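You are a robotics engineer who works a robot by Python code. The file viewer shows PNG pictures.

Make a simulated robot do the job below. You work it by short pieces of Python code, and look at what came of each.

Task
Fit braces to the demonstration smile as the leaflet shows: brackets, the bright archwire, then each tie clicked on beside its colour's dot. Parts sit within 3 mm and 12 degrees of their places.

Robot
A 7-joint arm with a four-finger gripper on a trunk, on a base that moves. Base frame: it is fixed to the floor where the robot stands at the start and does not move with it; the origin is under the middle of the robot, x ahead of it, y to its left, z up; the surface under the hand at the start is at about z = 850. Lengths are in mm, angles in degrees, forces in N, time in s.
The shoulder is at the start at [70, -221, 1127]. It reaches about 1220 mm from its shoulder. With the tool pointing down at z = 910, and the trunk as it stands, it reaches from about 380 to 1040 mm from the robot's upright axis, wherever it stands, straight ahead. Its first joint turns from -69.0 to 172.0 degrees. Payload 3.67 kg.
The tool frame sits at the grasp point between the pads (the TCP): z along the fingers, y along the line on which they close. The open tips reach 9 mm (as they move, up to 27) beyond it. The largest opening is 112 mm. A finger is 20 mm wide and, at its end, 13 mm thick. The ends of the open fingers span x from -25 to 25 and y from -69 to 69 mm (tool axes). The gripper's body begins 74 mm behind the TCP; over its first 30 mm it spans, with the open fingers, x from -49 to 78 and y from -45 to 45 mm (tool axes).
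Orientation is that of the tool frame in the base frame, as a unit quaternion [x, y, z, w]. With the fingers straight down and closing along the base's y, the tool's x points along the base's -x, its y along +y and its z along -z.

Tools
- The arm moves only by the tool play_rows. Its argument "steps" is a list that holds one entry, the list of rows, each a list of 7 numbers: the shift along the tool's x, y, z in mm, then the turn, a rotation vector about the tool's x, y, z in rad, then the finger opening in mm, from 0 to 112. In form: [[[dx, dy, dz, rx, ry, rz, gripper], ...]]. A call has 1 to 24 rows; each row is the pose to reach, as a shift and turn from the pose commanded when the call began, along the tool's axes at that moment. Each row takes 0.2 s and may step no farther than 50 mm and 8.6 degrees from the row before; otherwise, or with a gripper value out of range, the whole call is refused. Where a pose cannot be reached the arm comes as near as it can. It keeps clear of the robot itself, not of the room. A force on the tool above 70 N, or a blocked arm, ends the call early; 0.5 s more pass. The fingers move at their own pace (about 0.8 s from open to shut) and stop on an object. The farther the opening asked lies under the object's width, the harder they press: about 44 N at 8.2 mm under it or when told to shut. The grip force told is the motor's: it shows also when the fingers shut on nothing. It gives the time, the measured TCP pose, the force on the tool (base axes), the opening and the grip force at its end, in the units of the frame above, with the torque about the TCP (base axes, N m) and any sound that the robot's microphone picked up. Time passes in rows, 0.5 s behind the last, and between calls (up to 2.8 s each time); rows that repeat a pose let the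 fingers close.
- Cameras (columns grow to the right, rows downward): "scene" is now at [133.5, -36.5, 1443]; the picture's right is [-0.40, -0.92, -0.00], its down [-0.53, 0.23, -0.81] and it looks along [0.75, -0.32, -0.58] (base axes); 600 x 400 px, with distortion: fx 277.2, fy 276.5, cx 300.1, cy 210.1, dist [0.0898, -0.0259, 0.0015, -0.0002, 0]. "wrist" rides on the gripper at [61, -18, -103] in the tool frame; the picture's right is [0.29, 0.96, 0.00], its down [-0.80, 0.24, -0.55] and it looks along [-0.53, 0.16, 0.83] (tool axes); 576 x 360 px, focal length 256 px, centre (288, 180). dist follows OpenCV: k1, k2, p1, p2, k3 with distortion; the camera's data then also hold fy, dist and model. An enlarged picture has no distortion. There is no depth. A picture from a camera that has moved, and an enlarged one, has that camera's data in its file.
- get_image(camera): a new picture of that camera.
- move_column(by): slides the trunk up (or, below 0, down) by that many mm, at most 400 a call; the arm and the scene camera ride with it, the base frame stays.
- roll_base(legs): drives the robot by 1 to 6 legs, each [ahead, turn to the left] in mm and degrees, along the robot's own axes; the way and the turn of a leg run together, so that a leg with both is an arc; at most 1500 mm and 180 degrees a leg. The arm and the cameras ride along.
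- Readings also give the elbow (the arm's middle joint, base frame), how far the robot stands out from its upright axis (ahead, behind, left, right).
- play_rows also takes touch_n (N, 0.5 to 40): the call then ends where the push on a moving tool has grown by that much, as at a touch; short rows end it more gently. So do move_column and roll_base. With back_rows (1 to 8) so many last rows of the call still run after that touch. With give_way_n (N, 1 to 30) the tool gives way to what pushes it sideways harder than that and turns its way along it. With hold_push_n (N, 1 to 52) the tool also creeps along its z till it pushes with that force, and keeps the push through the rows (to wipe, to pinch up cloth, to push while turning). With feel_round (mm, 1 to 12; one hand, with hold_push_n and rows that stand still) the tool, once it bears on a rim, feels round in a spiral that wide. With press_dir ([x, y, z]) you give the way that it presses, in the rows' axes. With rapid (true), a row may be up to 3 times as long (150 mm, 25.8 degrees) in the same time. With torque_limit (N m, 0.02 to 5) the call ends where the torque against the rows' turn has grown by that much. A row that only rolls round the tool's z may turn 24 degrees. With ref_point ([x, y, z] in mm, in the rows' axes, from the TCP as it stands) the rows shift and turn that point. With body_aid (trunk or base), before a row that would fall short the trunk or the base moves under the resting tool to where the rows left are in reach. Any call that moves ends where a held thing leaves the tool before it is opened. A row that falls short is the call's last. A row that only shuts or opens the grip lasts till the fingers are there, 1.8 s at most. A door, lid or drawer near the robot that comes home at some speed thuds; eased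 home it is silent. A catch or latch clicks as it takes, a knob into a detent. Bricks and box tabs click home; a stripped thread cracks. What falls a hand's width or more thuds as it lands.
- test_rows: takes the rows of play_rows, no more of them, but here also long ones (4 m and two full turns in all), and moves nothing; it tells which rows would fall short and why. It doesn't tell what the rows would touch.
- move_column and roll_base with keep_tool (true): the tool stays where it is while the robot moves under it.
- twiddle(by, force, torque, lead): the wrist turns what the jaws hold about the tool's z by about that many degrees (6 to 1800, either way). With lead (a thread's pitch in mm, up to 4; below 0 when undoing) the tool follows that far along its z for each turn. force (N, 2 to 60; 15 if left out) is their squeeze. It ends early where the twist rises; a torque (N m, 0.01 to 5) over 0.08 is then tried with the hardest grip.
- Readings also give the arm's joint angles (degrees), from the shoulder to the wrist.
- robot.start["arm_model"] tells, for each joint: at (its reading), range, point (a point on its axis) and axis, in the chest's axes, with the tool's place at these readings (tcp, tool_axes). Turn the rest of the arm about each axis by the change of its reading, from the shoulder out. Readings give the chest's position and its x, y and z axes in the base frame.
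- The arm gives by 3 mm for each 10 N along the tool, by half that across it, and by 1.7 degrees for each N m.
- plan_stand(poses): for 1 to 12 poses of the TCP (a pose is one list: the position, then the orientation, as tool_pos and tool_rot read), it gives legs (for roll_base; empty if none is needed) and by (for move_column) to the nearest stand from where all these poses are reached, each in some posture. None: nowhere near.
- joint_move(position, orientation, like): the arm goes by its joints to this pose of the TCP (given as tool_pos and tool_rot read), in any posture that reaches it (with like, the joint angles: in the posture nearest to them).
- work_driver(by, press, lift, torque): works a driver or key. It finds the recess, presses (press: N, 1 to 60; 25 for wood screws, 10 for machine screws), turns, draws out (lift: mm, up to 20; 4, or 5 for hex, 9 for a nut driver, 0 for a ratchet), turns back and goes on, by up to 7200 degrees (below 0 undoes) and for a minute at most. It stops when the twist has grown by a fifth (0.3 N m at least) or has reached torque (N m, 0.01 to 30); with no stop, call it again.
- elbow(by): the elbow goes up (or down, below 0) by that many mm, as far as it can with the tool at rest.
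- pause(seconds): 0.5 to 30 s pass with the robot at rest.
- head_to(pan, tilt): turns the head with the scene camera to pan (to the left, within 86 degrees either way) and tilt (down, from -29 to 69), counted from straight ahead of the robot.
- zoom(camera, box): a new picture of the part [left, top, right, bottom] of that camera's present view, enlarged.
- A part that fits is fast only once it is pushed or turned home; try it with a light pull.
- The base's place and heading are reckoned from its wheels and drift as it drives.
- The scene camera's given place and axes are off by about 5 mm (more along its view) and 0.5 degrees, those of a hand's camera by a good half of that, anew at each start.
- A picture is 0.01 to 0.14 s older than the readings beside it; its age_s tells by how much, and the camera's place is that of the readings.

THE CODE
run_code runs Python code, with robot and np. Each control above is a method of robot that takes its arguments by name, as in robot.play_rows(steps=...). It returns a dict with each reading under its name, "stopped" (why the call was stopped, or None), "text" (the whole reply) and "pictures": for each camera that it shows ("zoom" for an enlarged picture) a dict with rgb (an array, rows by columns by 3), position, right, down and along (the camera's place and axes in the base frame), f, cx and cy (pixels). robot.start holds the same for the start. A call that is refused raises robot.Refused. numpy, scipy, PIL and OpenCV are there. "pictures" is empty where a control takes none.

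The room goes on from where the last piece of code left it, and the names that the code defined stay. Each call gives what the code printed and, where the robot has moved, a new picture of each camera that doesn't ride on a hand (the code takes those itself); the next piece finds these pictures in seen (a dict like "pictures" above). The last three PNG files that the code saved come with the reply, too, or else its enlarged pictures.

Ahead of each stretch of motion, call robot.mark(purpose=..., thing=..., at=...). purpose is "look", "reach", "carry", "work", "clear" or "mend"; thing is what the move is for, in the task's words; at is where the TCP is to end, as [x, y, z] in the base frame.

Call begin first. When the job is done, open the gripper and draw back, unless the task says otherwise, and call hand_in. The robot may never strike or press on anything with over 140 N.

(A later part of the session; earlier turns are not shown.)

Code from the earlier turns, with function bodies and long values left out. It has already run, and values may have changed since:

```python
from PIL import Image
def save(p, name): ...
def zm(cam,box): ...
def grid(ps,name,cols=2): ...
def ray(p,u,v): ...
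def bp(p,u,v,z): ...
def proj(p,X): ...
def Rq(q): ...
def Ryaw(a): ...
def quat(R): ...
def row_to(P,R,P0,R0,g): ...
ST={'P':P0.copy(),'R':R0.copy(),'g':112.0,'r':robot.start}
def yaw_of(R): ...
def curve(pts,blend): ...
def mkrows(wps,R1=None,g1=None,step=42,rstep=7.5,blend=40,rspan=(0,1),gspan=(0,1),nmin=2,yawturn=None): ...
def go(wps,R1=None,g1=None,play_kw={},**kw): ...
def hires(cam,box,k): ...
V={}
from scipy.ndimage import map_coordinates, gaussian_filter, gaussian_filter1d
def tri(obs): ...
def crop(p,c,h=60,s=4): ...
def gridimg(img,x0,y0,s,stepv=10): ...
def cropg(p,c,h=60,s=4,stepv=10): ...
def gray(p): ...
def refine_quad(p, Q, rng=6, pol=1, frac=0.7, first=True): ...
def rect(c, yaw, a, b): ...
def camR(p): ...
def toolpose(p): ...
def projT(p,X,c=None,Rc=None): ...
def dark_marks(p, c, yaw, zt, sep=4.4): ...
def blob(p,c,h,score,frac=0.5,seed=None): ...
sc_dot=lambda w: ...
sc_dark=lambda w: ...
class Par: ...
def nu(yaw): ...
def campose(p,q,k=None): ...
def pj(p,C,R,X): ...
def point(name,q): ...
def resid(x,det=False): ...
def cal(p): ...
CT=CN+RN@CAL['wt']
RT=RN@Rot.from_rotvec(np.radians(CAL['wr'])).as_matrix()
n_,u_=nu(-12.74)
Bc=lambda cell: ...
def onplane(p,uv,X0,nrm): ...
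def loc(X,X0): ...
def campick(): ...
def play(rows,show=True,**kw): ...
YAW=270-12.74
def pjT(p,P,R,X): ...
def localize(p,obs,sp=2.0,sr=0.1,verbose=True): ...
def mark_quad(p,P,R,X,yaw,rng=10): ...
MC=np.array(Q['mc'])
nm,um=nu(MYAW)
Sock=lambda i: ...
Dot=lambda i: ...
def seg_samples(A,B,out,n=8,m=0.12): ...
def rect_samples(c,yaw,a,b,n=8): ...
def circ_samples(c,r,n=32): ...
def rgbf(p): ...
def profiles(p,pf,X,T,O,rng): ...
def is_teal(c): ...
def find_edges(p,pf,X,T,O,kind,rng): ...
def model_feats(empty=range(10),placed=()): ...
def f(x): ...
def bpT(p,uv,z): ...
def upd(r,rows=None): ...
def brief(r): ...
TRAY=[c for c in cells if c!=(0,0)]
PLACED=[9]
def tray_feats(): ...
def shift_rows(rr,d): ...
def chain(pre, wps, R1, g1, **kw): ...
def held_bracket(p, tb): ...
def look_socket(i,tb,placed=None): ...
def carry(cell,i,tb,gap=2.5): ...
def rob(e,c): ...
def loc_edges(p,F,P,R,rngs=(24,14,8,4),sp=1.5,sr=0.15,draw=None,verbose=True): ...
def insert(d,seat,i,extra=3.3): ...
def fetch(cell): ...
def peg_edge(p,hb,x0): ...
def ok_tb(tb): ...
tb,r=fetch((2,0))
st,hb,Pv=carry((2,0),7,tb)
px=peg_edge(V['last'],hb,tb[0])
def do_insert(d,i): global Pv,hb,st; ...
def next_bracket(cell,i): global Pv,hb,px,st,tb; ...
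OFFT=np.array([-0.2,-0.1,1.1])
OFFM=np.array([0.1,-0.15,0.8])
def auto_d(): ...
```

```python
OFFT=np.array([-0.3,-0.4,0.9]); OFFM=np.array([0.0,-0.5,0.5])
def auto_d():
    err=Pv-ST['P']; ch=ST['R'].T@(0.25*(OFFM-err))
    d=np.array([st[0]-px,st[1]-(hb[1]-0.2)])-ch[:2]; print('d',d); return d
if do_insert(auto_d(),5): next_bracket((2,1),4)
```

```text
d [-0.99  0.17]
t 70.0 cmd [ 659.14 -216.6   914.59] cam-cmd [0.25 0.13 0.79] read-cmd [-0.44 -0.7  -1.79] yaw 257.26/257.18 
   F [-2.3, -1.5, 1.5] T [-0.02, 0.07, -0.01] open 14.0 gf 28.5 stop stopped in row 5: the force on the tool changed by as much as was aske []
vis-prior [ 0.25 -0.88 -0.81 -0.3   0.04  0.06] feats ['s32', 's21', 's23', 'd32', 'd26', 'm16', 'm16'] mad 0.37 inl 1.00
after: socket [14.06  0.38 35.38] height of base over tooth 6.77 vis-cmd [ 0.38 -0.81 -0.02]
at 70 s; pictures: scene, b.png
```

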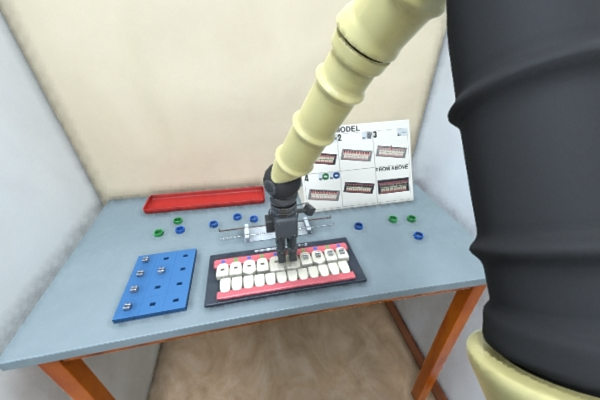

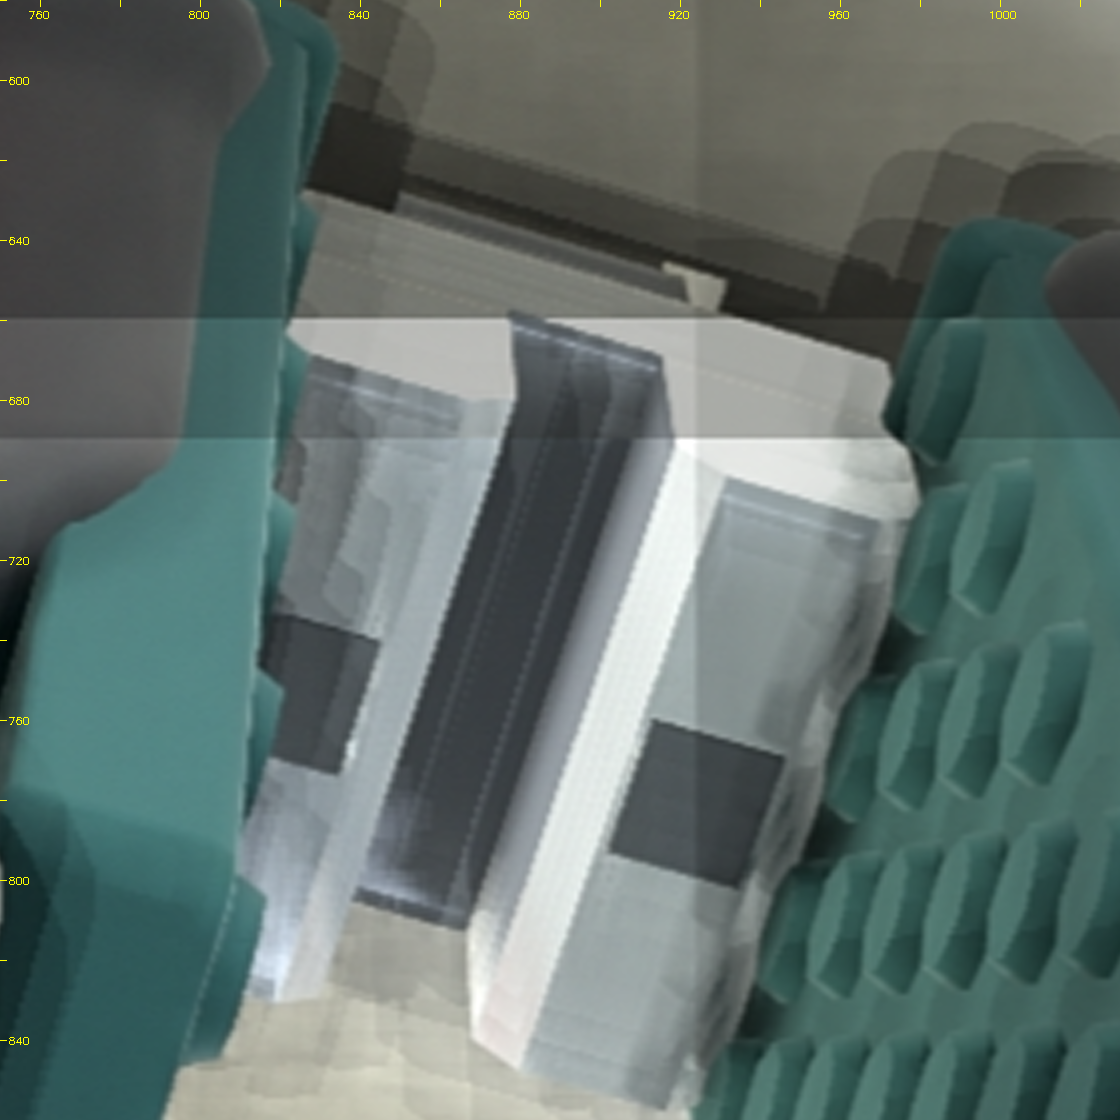

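```python
def redo(d,i):
    global st
    seat=st[2]-tb[2]-10
    robot.mark(purpose='mend',thing='ease the bracket off the rim into its socket',at=(ST['P']-[0,0,seat]).tolist())
    zs=[-0.8,0.5,seat*0.5,seat,seat+2,seat+3.3]
    r=play([[d[0],d[1],z,0,0,0,8] for z in zs],touch_n=13)
    p=hires('wrist',[150,0,400,280],6)
    Pv2,Rv2=loc_edges(p,model_feats([k for k in range(10) if k not in PLACED and k!=i],PLACED),np.array([ST['P'][0],ST['P'][1],ST['Pm'][2]]),ST['R'])
    s2=Rv2.T@(Sock(i)-Pv2); print('after: socket',s2,'height of base over tooth %.2f'%(s2[2]-tb[2]-10),'vis-cmd',Pv2-ST['P'])
    V['last']=p; st=s2
    good='snap' in str(r.get('heard')) and 'pop' not in str(r.get('heard'))
    if good: PLACED.append(i)
    else: grid([cropg(p,(890,720),140,4,20)],'b.png',1)
    return good
if redo([0.0,0.5],5): next_bracket((2,1),4)
```

```text
t 71.7 cmd [ 658.65 -216.49  904.52] cam-cmd [ 0.23 -0.37  4.07] read-cmd [-0.05 -0.81  3.38] yaw 257.26/257.21 
   F [0.2, -3.8, 11.6] T [-0.23, 0.07, 0.01] open 14.0 gf 28.9 stop None ['heard: snap']
vis-prior [ 0.47 -1.31 -0.13 -0.18  0.06  0.1 ] feats ['s32', 's24', 's25', 'd32', 'd26', 'm16', 'm16'] mad 0.39 inl 1.00
after: socket [13.68  0.06 29.24] height of base over tooth 0.63 vis-cmd [ 0.47 -1.31  3.94]
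t 75.4 cmd [777.04 117.97 893.2 ] cam-cmd [0.16 1.43 2.83] read-cmd [0.26 2.03 0.8 ] yaw 257.26/257.25 
   F [0.1, -0.1, -1.1] T [-0.05, 0.01, 0.0] open 25.2 gf 0.0 stop None []
vis-prior [-0.87  1.    1.09  0.01  0.01 -0.06] feats ['m20', 'm20', 'm20', 'm20'] mad 0.34 inl 1.00
bracket in tool [15.78 -1.09 20.23] vis-cmd [-1.17  0.6   1.99]
t 79.2 cmd [ 669.31 -172.44  919.5 ] cam-cmd [ 0.71  0.58 -1.06] read-cmd [-0.81 -0.16 -2.4 ] yaw 257.26/257.14 
   F [-0.4, 0.2, 0.0] T [0.0, 0.05, 0.03] open 14.1 gf 28.6 stop None []
vis-prior [-0.3   0.2  -1.37  0.04  0.09  0.11] feats ['s12', 's32', 's18', 's13', 'd9', 'd32', 'd12', 'm16', 'm16'] mad 0.43 inl 1.00
held [15.31  0.19] 40 mad 0.35
socket [15.93 -0.27 39.36] bracket [15.31  0.19 20.23] diff [ 0.62 -0.46 19.13] vis-cmd [-0.3  -0.3  -0.87]
peg x 15.70 (before closing 15.61) g 0.25
at 79 s; pictures: scene, a.png, b.png
```

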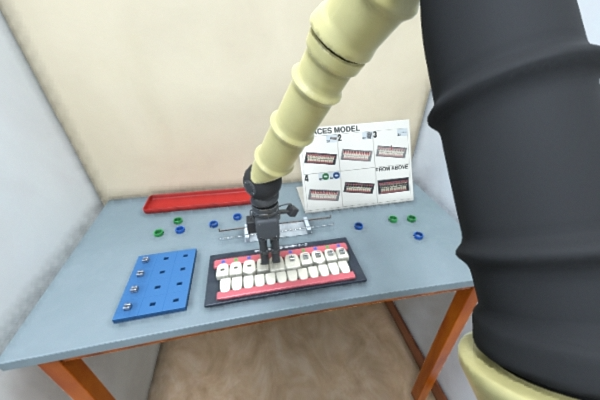

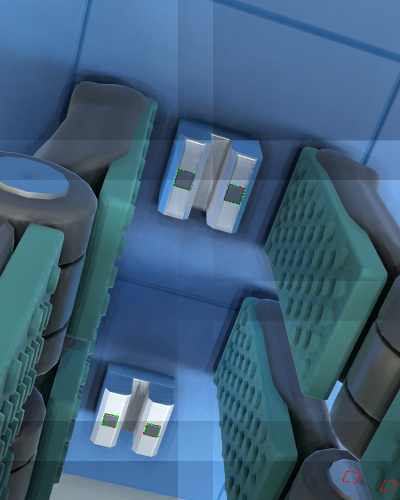

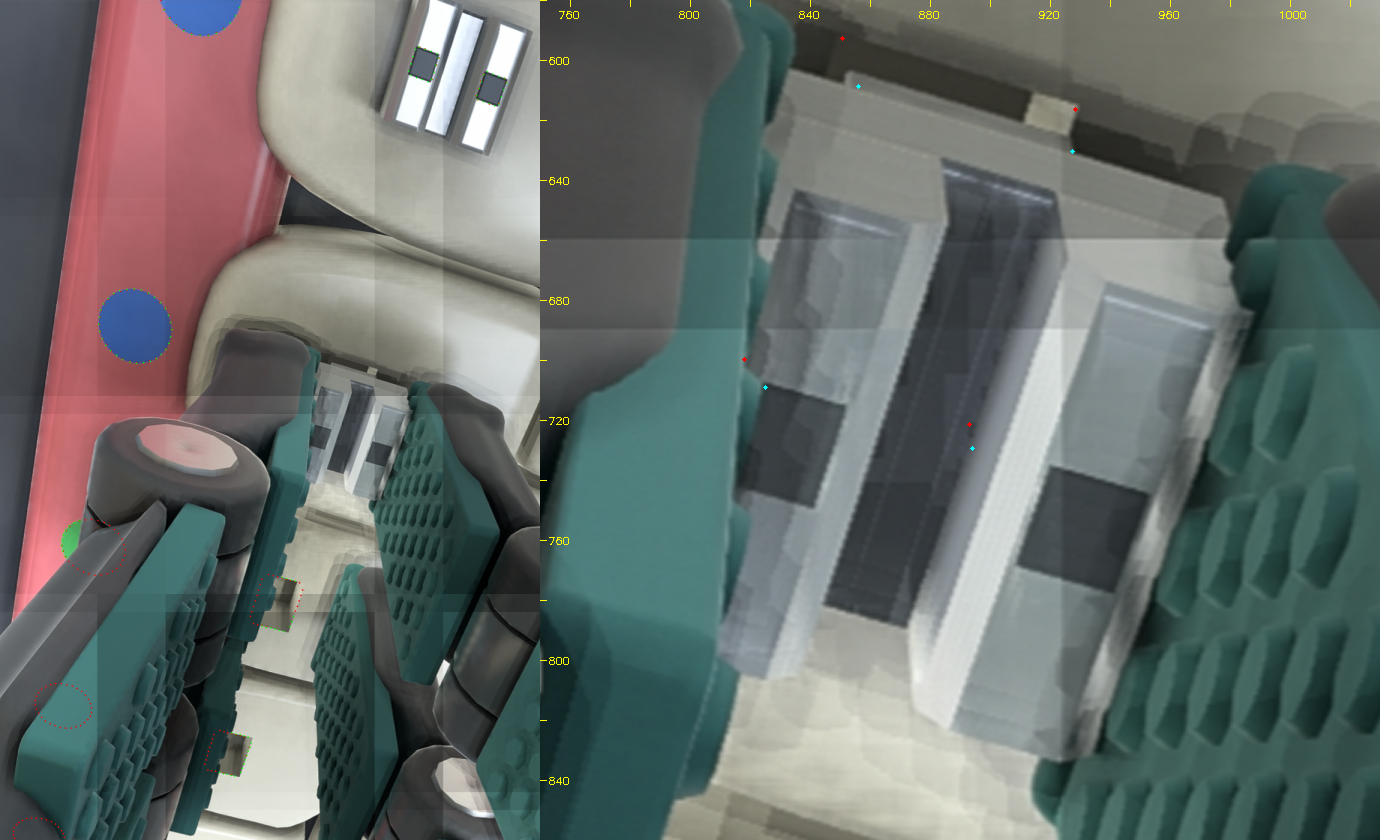

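```python
def auto_d():
    err=Pv-ST['P']; ch=ST['R'].T@(0.25*(OFFM-err))
    d=np.array([st[0]-px,st[1]-(hb[1]-0.28)])-ch[:2]; print('d',d); return d
if do_insert(auto_d(),4): next_bracket((0,2),3)
```

```text
d [ 0.19 -0.1 ]
t 80.7 cmd [ 669.37 -172.65  907.07] cam-cmd [0.95 0.18 3.14] read-cmd [-0.47  0.95  1.23] yaw 257.26/257.10 
   F [-1.6, -0.5, 4.3] T [-0.03, 0.09, 0.03] open 14.1 gf 28.8 stop None ['heard: snap']
vis-prior [-0.57 -0.56 -0.76 -0.03  0.13  0.05] feats ['s32', 's21', 's16', 'd7', 'd32', 'd12', 'm16', 'm16'] mad 0.44 inl 0.95
after: socket [15.57  0.05 30.21] height of base over tooth -0.02 vis-cmd [-0.1  -0.47  2.39]
t 84.7 cmd [687.2  191.52 893.2 ] cam-cmd [ 0.78 -0.48  1.09] read-cmd [-0.7  -1.42 -0.9 ] yaw 257.26/257.27 
   F [0.2, 0.3, 0.0] T [0.02, 0.03, -0.01] open 25.4 gf 0.0 stop None []
vis-prior [ 0.47 -0.53 -0.48 -0.    0.02 -0.05] feats ['m20', 'm20', 'm6'] mad 0.23 inl 1.00
bracket in tool [14.58  0.56 18.66] vis-cmd [ 0.17 -0.93  0.42]
t 88.7 cmd [ 677.64 -135.57  917.94] cam-cmd [ 0.15  0.43 -0.39] read-cmd [ 0.36 -1.03 -0.44] yaw 257.26/257.24 
   F [0.3, 0.0, 0.2] T [0.04, 0.0, 0.0] open 14.2 gf 28.4 stop None []
vis-prior [ 0.05 -0.11 -0.53 -0.07  0.07  0.13] feats ['s32', 's18', 's13', 'd8', 'd32', 'd24', 'm16', 'm16'] mad 0.42 inl 0.99
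held [14.73 -0.02] 37 mad 0.23
socket [14.43  0.17 38.66] bracket [14.73 -0.02 18.66] diff [-0.3  0.2 20. ] vis-cmd [ 0.05 -0.61 -0.03]
peg x 14.89 (before closing 15.03) g 0.20
at 89 s; pictures: scene, a.png, b.png
```

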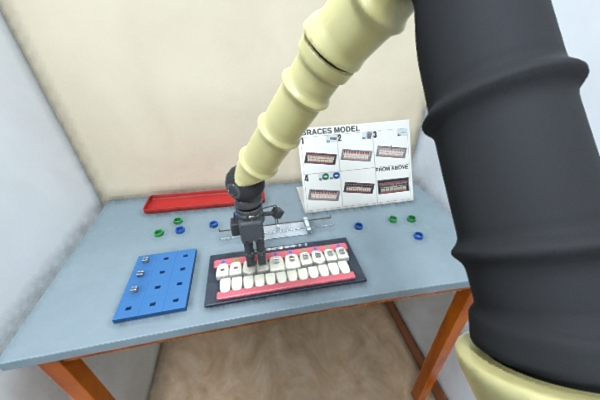

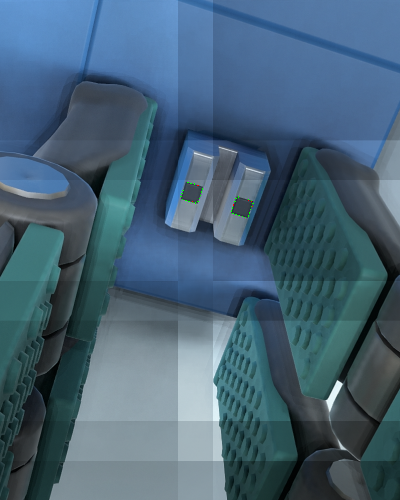

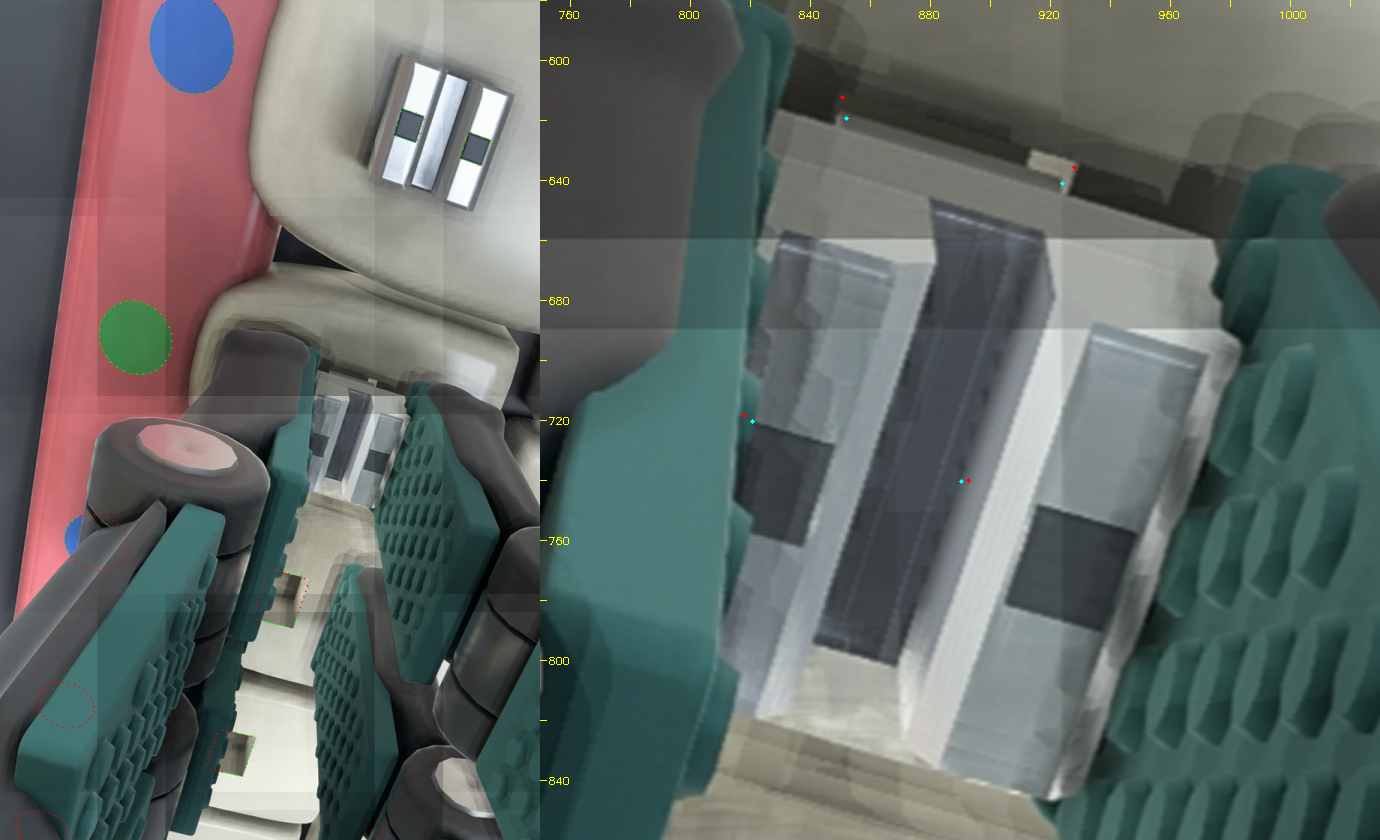

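```python
if do_insert(auto_d(),3): next_bracket((1,2),2)
```

```text
d [-0.44  0.46]
t 90.2 cmd [ 677.29 -135.04  904.64] cam-cmd [0.85 0.8  3.29] read-cmd [ 0.51 -1.26  3.66] yaw 257.26/257.40 
   F [1.5, -2.4, 11.3] T [-0.14, 0.01, 0.08] open 14.2 gf 28.6 stop None ['heard: snap']
vis-prior [-0.19 -1.4   1.07 -0.21  0.01  0.2 ] feats ['s32', 's20', 's16', 'd9', 'd32', 'd24', 'm16', 'm16'] mad 0.47 inl 0.99
after: socket [14.47  0.05 29.78] height of base over tooth 1.12 vis-cmd [ 0.23 -1.    4.36]
t 93.8 cmd [737.85 180.07 893.2 ] cam-cmd [ 0.25  2.02 -0.02] read-cmd [ 0.15  2.83 -1.  ] yaw 257.26/257.19 
   F [-0.1, -0.7, -0.7] T [-0.03, 0.0, 0.02] open 25.1 gf 0.0 stop None []
vis-prior [-0.04  1.57 -0.25  0.   -0.    0.01] feats ['m20', 'm20'] mad 0.36 inl 1.00
bracket in tool [16.52 -0.38 18.89] vis-cmd [-0.34  1.17  0.65]
t 97.7 cmd [686.   -98.56 918.16] cam-cmd [0.71 2.16 1.45] read-cmd [ 0.9   0.16 -0.46] yaw 257.26/257.22 
   F [-0.7, -0.7, -0.1] T [-0.03, 0.0, -0.02] open 13.8 gf 28.7 stop None []
vis-prior [0.7  0.67 0.4  0.07 0.04 0.08] feats ['s20', 's12', 'd7', 'd32', 'd25', 'm16', 'm16'] mad 0.44 inl 0.99
held [15.45  0.09] 38 mad 0.28
socket [17.37  0.61 39.78] bracket [15.45  0.09 18.89] diff [ 1.92  0.52 20.89] vis-cmd [0.7  0.17 0.9 ]
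peg x 15.71 (before closing 15.75) g 0.43
at 98 s; pictures: scene, a.png, b.png
```

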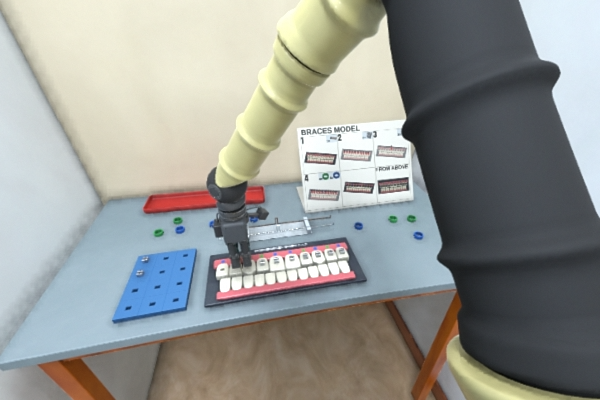

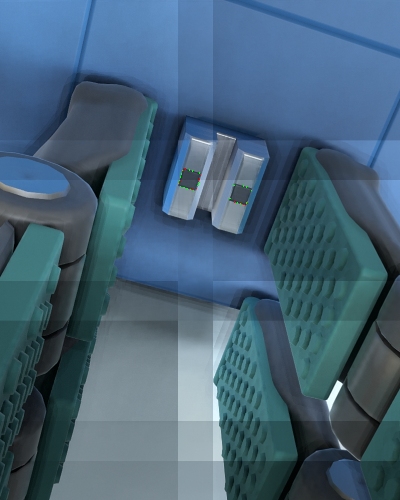

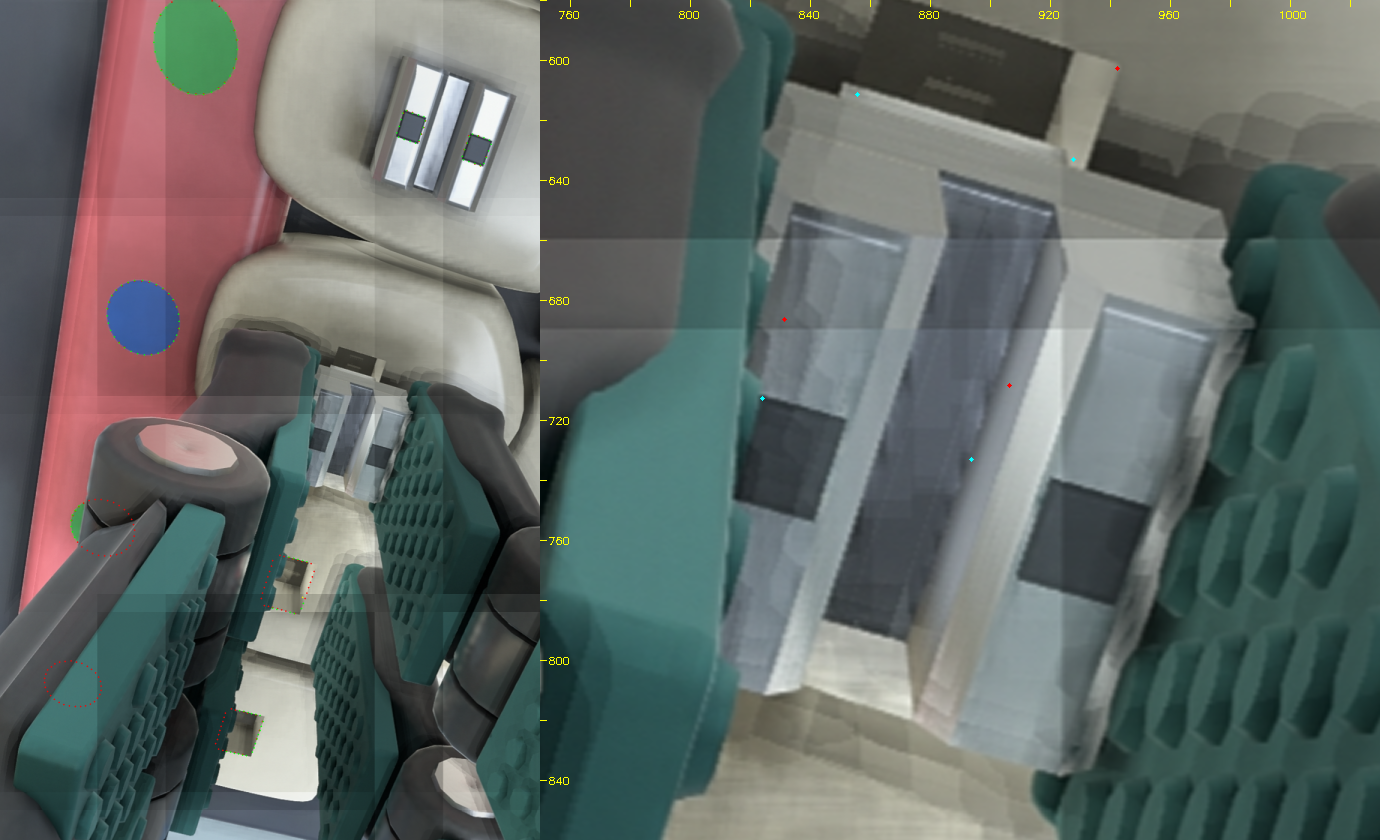

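```python
if do_insert(auto_d()+[0,0.2],2): next_bracket((2,2),1)
```

```text
d [1.46 0.67]
t 99.2 cmd [684.83 -99.8  915.94] cam-cmd [1.6  0.74 0.64] read-cmd [-0.03  0.9  -1.64] yaw 257.26/257.24 
   F [1.0, -0.6, -0.1] T [0.0, 0.02, 0.0] open 13.8 gf 28.6 stop stopped in row 5: the force on the tool changed by as much as was aske []
vis-prior [-0.09 -0.59 -1.1   0.08 -0.02  0.09] feats ['s18', 's14', 'd9', 'd32', 'd32', 'm16', 'm16'] mad 0.44 inl 0.99
after: socket [15.54 -0.12 36.19] height of base over tooth 7.30 vis-cmd [ 0.71 -0.22 -0.46]
at 99 s; pictures: scene, b.png
```

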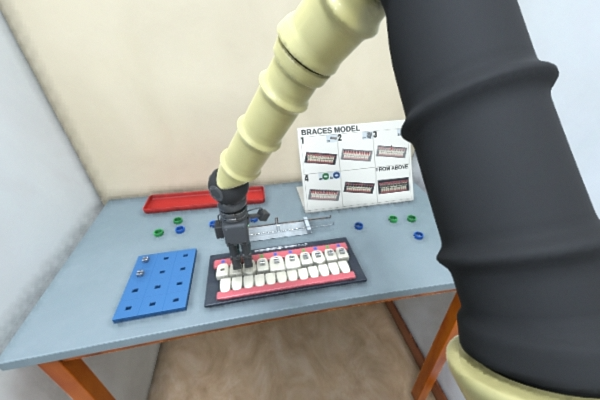

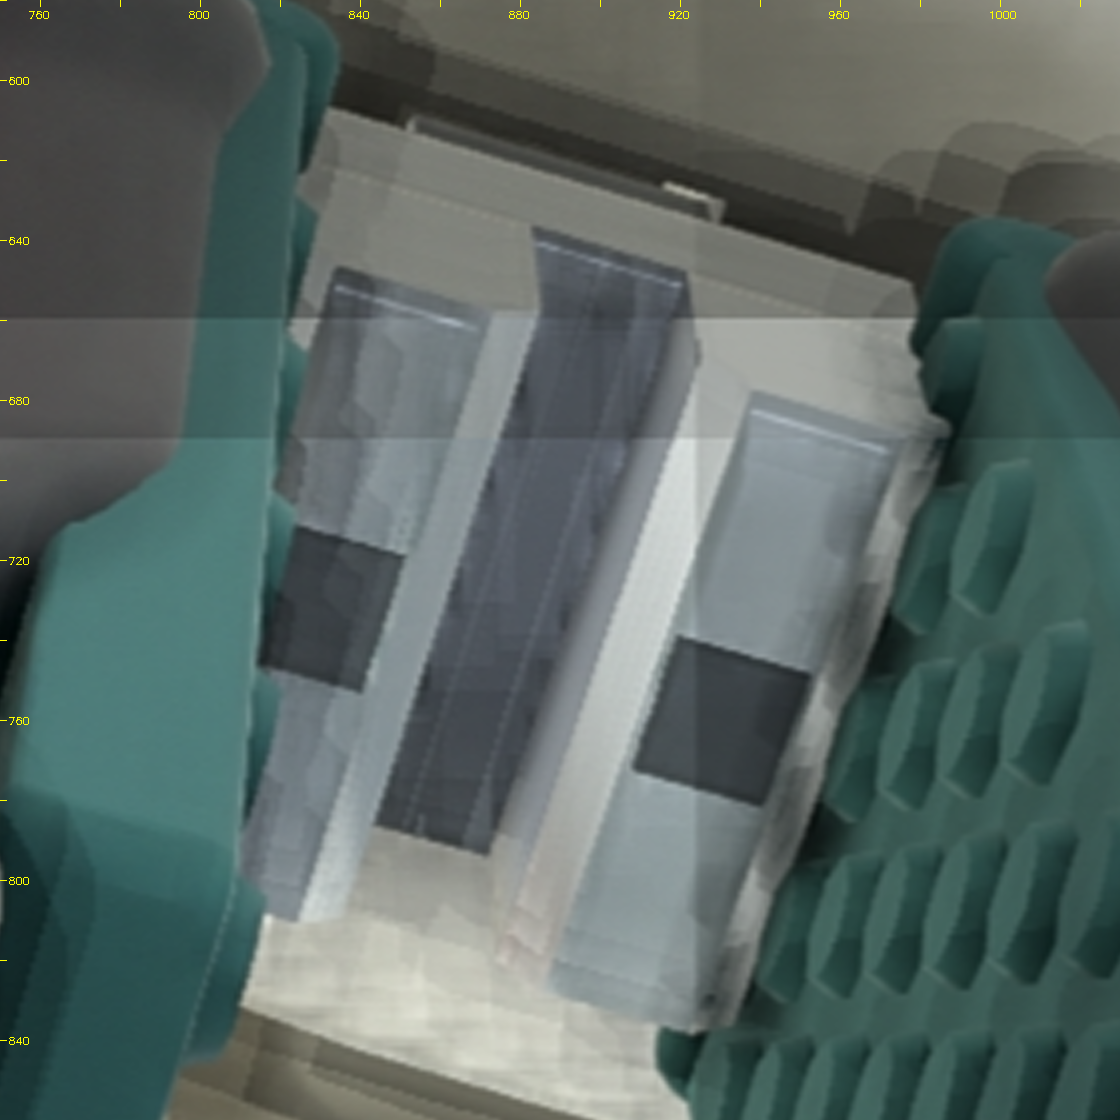

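```python
if redo([0.0,0.2],2): next_bracket((2,2),1)
```

```text
t 100.6 cmd [684.63 -99.75 905.34] cam-cmd [1.02 0.4  3.19] read-cmd [-0.03  0.65  2.46] yaw 257.26/257.36 
   F [3.2, -0.2, 11.0] T [-0.15, -0.01, 0.05] open 13.8 gf 28.6 stop None ['heard: snap']
vis-prior [ 1.   -0.4   0.33 -0.06 -0.09  0.1 ] feats ['s21', 's16', 'd9', 'd32', 'd32', 'm16', 'm16'] mad 0.49 inl 0.99
after: socket [15.36  0.05 29.6 ] height of base over tooth 0.71 vis-cmd [ 1.   -0.4   3.51]
t 104.0 cmd [788.49 168.62 893.2 ] cam-cmd [-1.94  1.4   0.03] read-cmd [-0.59  0.88 -0.5 ] yaw 257.26/257.31 
   F [0.0, 0.5, -0.5] T [-0.01, -0.01, -0.01] open 25.3 gf 0.0 stop None []
vis-prior [-0.25 -0.41 -0.38 -0.01  0.   -0.  ] feats ['m4', 'm9'] mad 0.38 inl 1.00
bracket in tool [14.55 -0.16 18.76] vis-cmd [-0.55 -0.81  0.52]
t 107.9 cmd [693.61 -64.89 918.03] cam-cmd [-0.04  0.55 -0.4 ] read-cmd [-1.11  0.89 -1.13] yaw 257.26/257.37 
   F [0.1, 0.0, -0.5] T [-0.02, -0.01, 0.01] open 14.0 gf 27.8 stop None []
vis-prior [-0.52  0.29 -1.42  0.12 -0.02  0.14] feats ['s13', 'd10', 'd32', 'd32', 'm16', 'm16'] mad 0.45 inl 0.99
held [14.31  0.32] 35 mad 0.56
socket [14.79 -0.44 37.81] bracket [14.31  0.32 18.76] diff [ 0.49 -0.76 19.05] vis-cmd [-0.52 -0.21 -0.92]
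peg x 14.65 (before closing 14.61) g 0.23
at 108 s; pictures: scene, a.png, b.png
```

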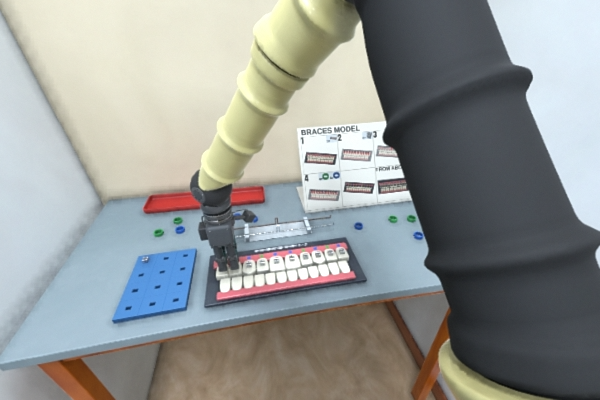

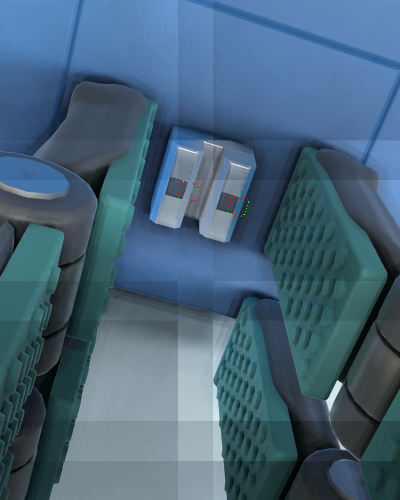

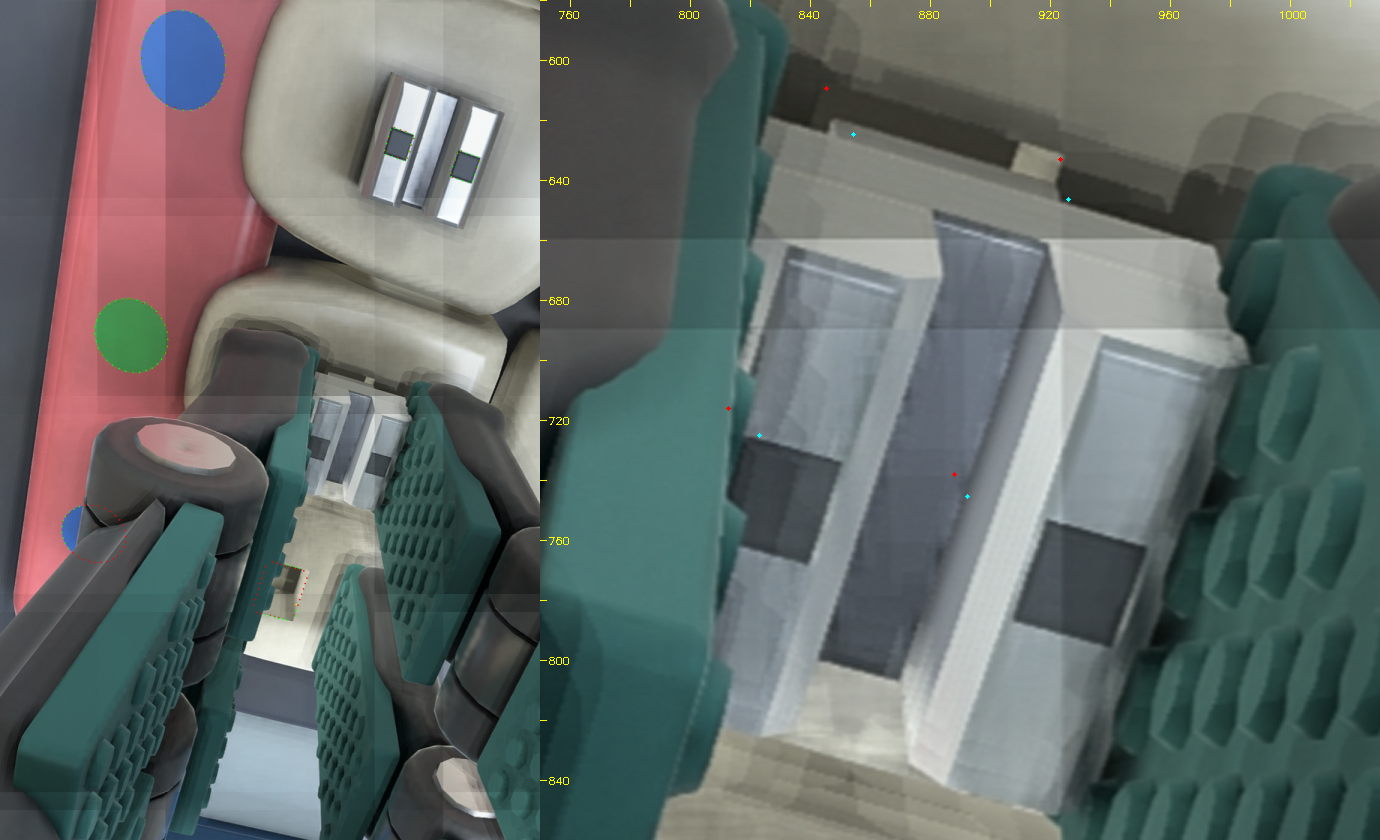

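```python
def coarse_marks(p,P,R,cs,h=45):
    # template search of the two dark marks
    G=gray(p); best=None
    Xs=[c+s*4.33*n_ for c in cs for s in (1,-1)]
    offs=[np.array(o) for o in ((0,0,0),)]
    pts_in=np.array([X+a*n_+b*u_ for X in Xs for a in (-1,0,1) for b in (-1,0,1)]); pts_out=np.array([X+a*n_+b*u_ for X in Xs for a in (-1,0,1) for b in (-3,-2.2,2.2,3)])
    Ui,Uo=pjT(p,P,R,pts_in),pjT(p,P,R,pts_out)
    for dx in range(-h,h+1,2):
        for dy in range(-h,h+1,2):
            a=map_coordinates(G,[Ui[:,1]+dy,Ui[:,0]+dx],order=0); b=map_coordinates(G,[Uo[:,1]+dy,Uo[:,0]+dx],order=0)
            sc=np.percentile(b,15)-np.percentile(a,85)
            if best is None or sc>best[0]: best=(sc,dx,dy)
    c=cs[0]; uv=pjT(p,P,R,c)[0]+best[1:]; t=R.T@(c-P); t2=bpT(p,uv,t[2]); print('coarse',best,t2-t)
    return P-R@(t2-t)
def fetch(cell):
    T=Bc(cell)+15*u_; T[2]=894.1; T=T-OFFT; P=ST['P']
    up=max(0,(ST['r']['contact_force'][2]-3.5)/3.1)
    robot.mark(purpose='reach',thing='next bracket',at=T.tolist())
    rows=chain([[0,0,-up,0,0,0,8],[0,0,-up,0,0,0,25],[0,0,-up-5,0,0,0,25]],[[P[0],P[1],942],[T[0],T[1],936],T],Ryaw(YAW),25,step=46,blend=[20,26])
    r=play(rows)
    p=hires('wrist',[200,60,380,260],6); dr=p['rgb'].copy()
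    Pp=coarse_marks(p,ST['P']+OFFT,ST['R'],[Bc(cell)])
    Pv,Rv=loc_edges(p,tray_feats(),Pp,ST['R'],rngs=(8,4),sp=1.0,draw=dr)
    tb=Rv.T@(Bc(cell)-Pv); print('bracket in tool',tb,'vis-cmd',Pv-ST['P'])
    Image.fromarray(dr[:1000:2,150:950:2]).save('a.png')
    V['last']=p
    return tb,r
if do_insert([0.1,0.05],1):
    tb,r=fetch((3,2))
    V['tiesL']=hires('wrist',[0,0,300,330],5)
    save(V['tiesL'],'c.png')
```

```text
t 109.3 cmd [693.54 -64.97 905.68] cam-cmd [-0.26  0.62  2.21] read-cmd [-0.34  0.77  1.72] yaw 257.26/257.33 
   F [-0.4, 1.1, 8.9] T [-0.12, 0.1, 0.0] open 14.0 gf 27.5 stop None ['heard: snap']
vis-prior [ 0.08 -0.66 -0.34  0.13  0.03  0.13] feats ['s17', 'd9', 'd32', 'd32', 'm16', 'm16'] mad 0.48 inl 0.97
after: socket [14.64 -0.03 28.25] height of base over tooth -0.51 vis-cmd [-0.05 -0.35  1.86]
t 112.7 cmd [839.14 157.17 893.2 ] cam-cmd [ 2.53  1.04 -0.65] read-cmd [ 0.96  0.53 -2.1 ] yaw 257.26/257.29 
   F [-0.4, 0.3, 0.2] T [0.0, 0.02, 0.02] open 25.1 gf 0.0 stop None []
coarse (np.float32(46.15245), 5, 13) [-0.95  0.74  0.  ]
vis-prior [ 0.08  0.89 -1.32  0.   -0.01  0.  ] feats ['m20', 'm20'] mad 0.38 inl 1.00
bracket in tool [14.94  0.62 17.82] vis-cmd [ 0.29 -0.6  -0.42]
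at 113 s; pictures: scene, a.png, c.png
```

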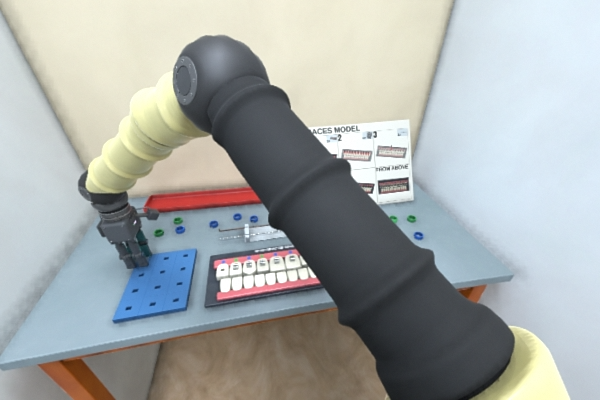

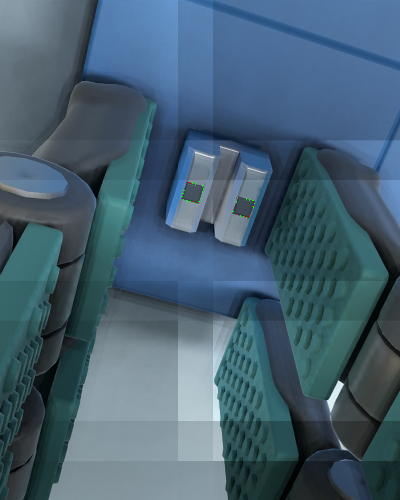

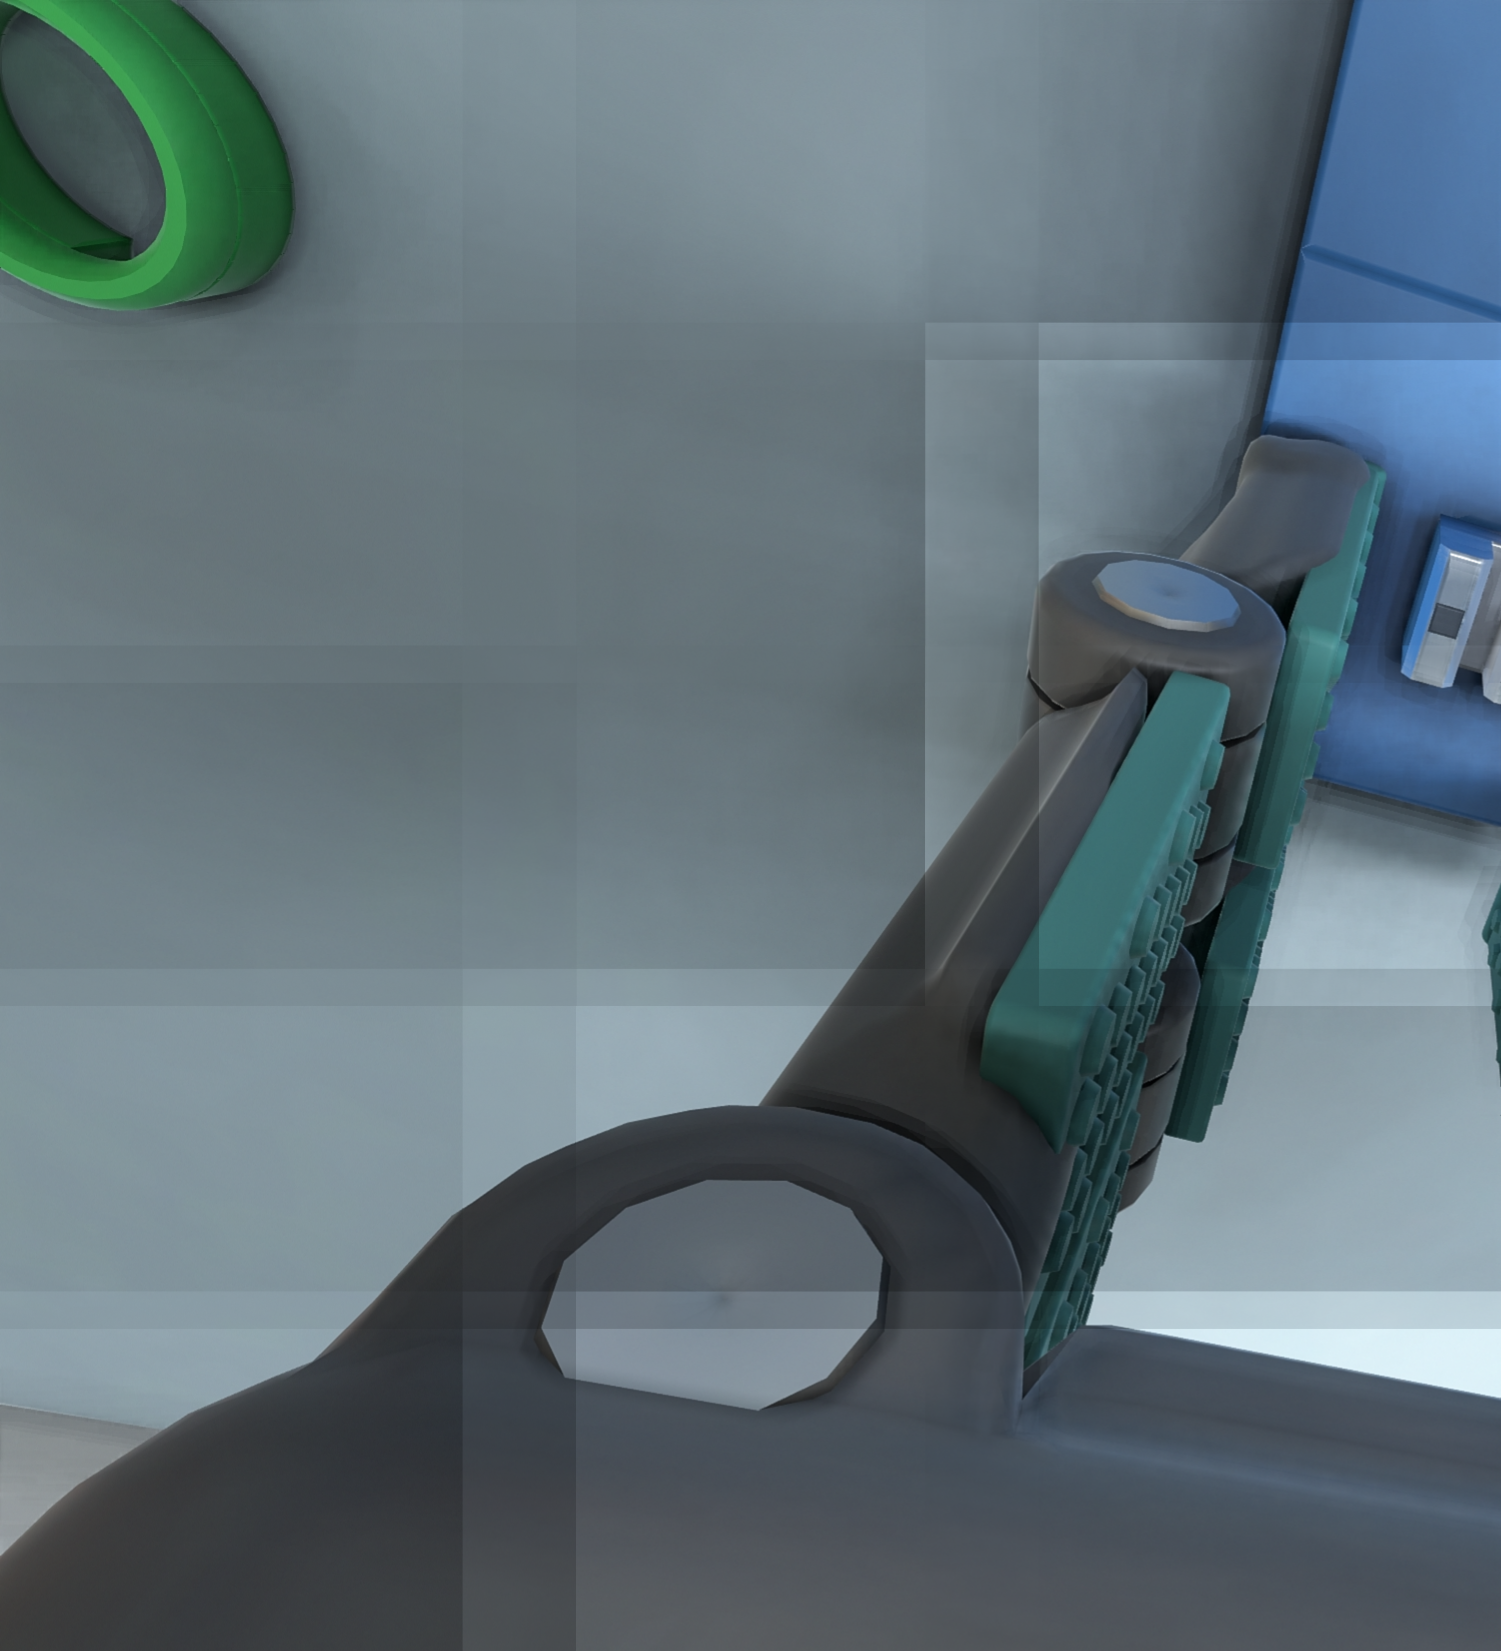

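```python
def carry(cell,i,tb,gap=2.5,dz=0):
    dy=tb[1]-0.1
    H=Sock(i)+tb[0]*um-0.1*(-nm); H[2]=MC[2]+tb[2]+18+gap; H=H-OFFM; P=ST['P']
    robot.mark(purpose='carry',thing='bracket to tooth %d'%(i+1),at=(H-[0,0,8+gap]).tolist())
    pre=[[0,dy,dz,0,0,0,19],[0,dy,dz,0,0,0,8],[0,dy,dz-3,0,0,0,8],[0,dy,dz-9,0,0,0,8]]
    rows=chain(pre,[[P[0],P[1],942],[H[0],H[1],940],H],Ryaw(YAW),8,step=46,blend=[25,18])
    r=play(rows); TRAY.remove(cell)
    return look_socket(i,tb)
tb=tb+[0,0,1.0]
st,hb,Pv=carry((3,2),0,tb,dz=-1.0)
px=peg_edge(V['last'],hb,hb[0]+0.3); auto_d()
```

```text
t 115.9 cmd [701.3  -30.85 918.09] cam-cmd [-0.05 -0.47 -0.86] read-cmd [-1.8   0.05 -0.29] yaw 257.26/257.34 
   F [-0.7, -1.0, -0.5] T [-0.01, 0.01, 0.05] open 14.1 gf 27.0 stop None []
vis-prior [-0.93 -0.15 -1.53  0.06 -0.    0.08] feats ['d32', 'd32', 'm16', 'm16'] mad 0.40 inl 1.00
held [14.93  0.13] 39 mad 0.39
socket [14.64 -0.76 37.77] bracket [14.93  0.13 18.82] diff [-0.3  -0.89 18.95] vis-cmd [-0.93 -0.65 -1.03]
peg x 15.23 (before closing 15.23) g 0.17
d [-0.51 -0.39]
at 116 s; pictures: scene, b.png
```

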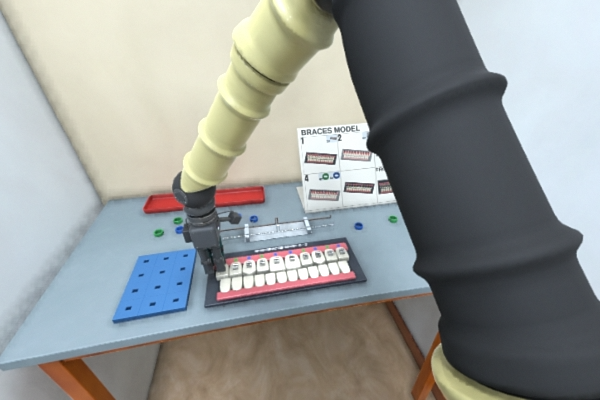

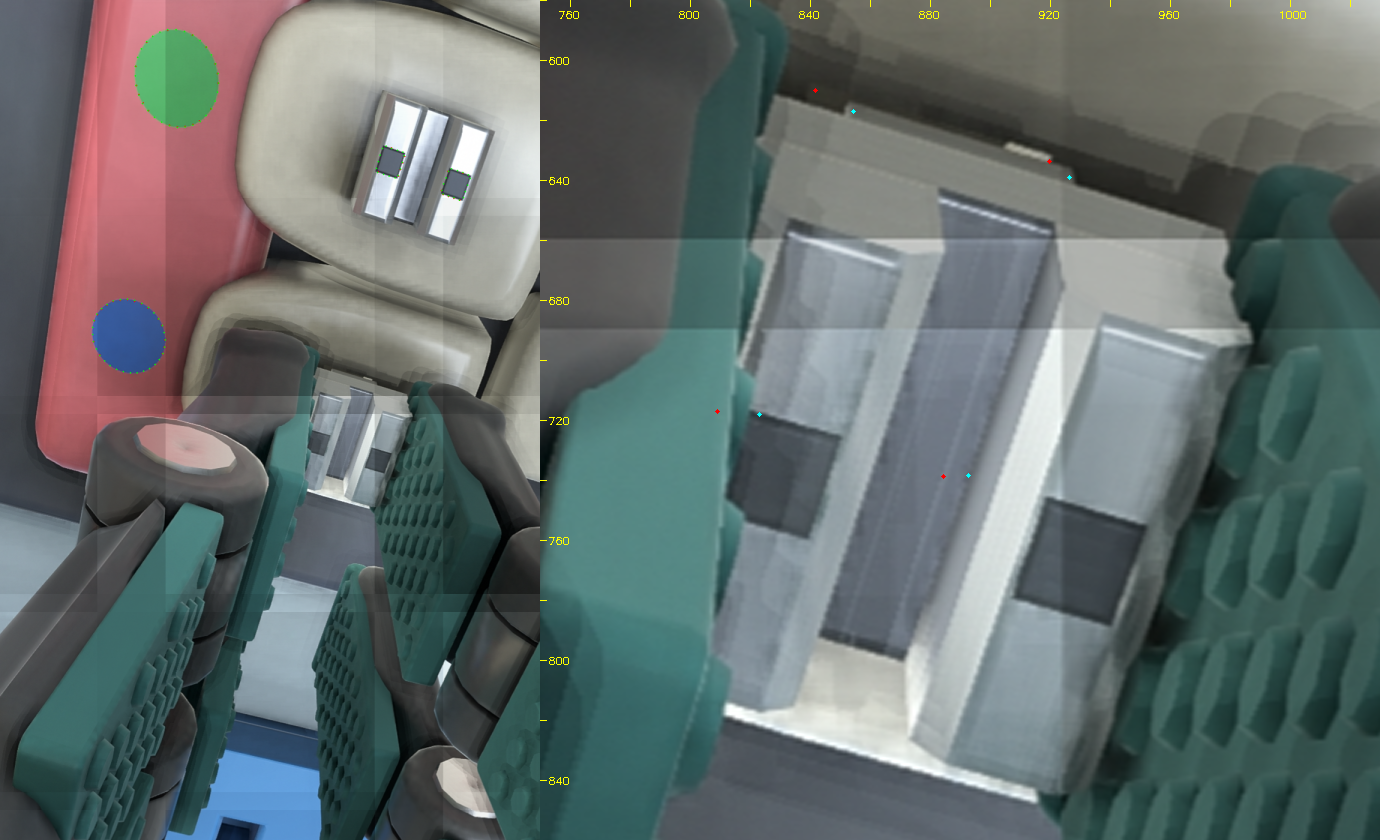

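```python
good=do_insert([-0.5,-0.55],0); print(good,PLACED)
V['sW']=hires('scene',[205,205,345,255],6)
save(V['sW'],'a.png')
```

```text
t 117.4 cmd [701.95 -30.48 905.84] cam-cmd [-0.86  0.44  2.04] read-cmd [-1.25 -0.22  1.56] yaw 257.26/257.27 
   F [-2.5, -1.8, 8.2] T [-0.17, 0.07, -0.03] open 14.1 gf 26.8 stop None ['heard: snap']
vis-prior [-0.18 -0.86 -0.02 -0.06  0.    0.02] feats ['d32', 'd32', 'm16', 'm16'] mad 0.43 inl 1.00
after: socket [15.14  0.09 28.6 ] height of base over tooth -0.21 vis-cmd [-0.61 -0.64  2.02]
True [9, 8, 7, 6, 5, 4, 3, 2, 1, 0]
at 117 s; pictures: scene, a.png
```

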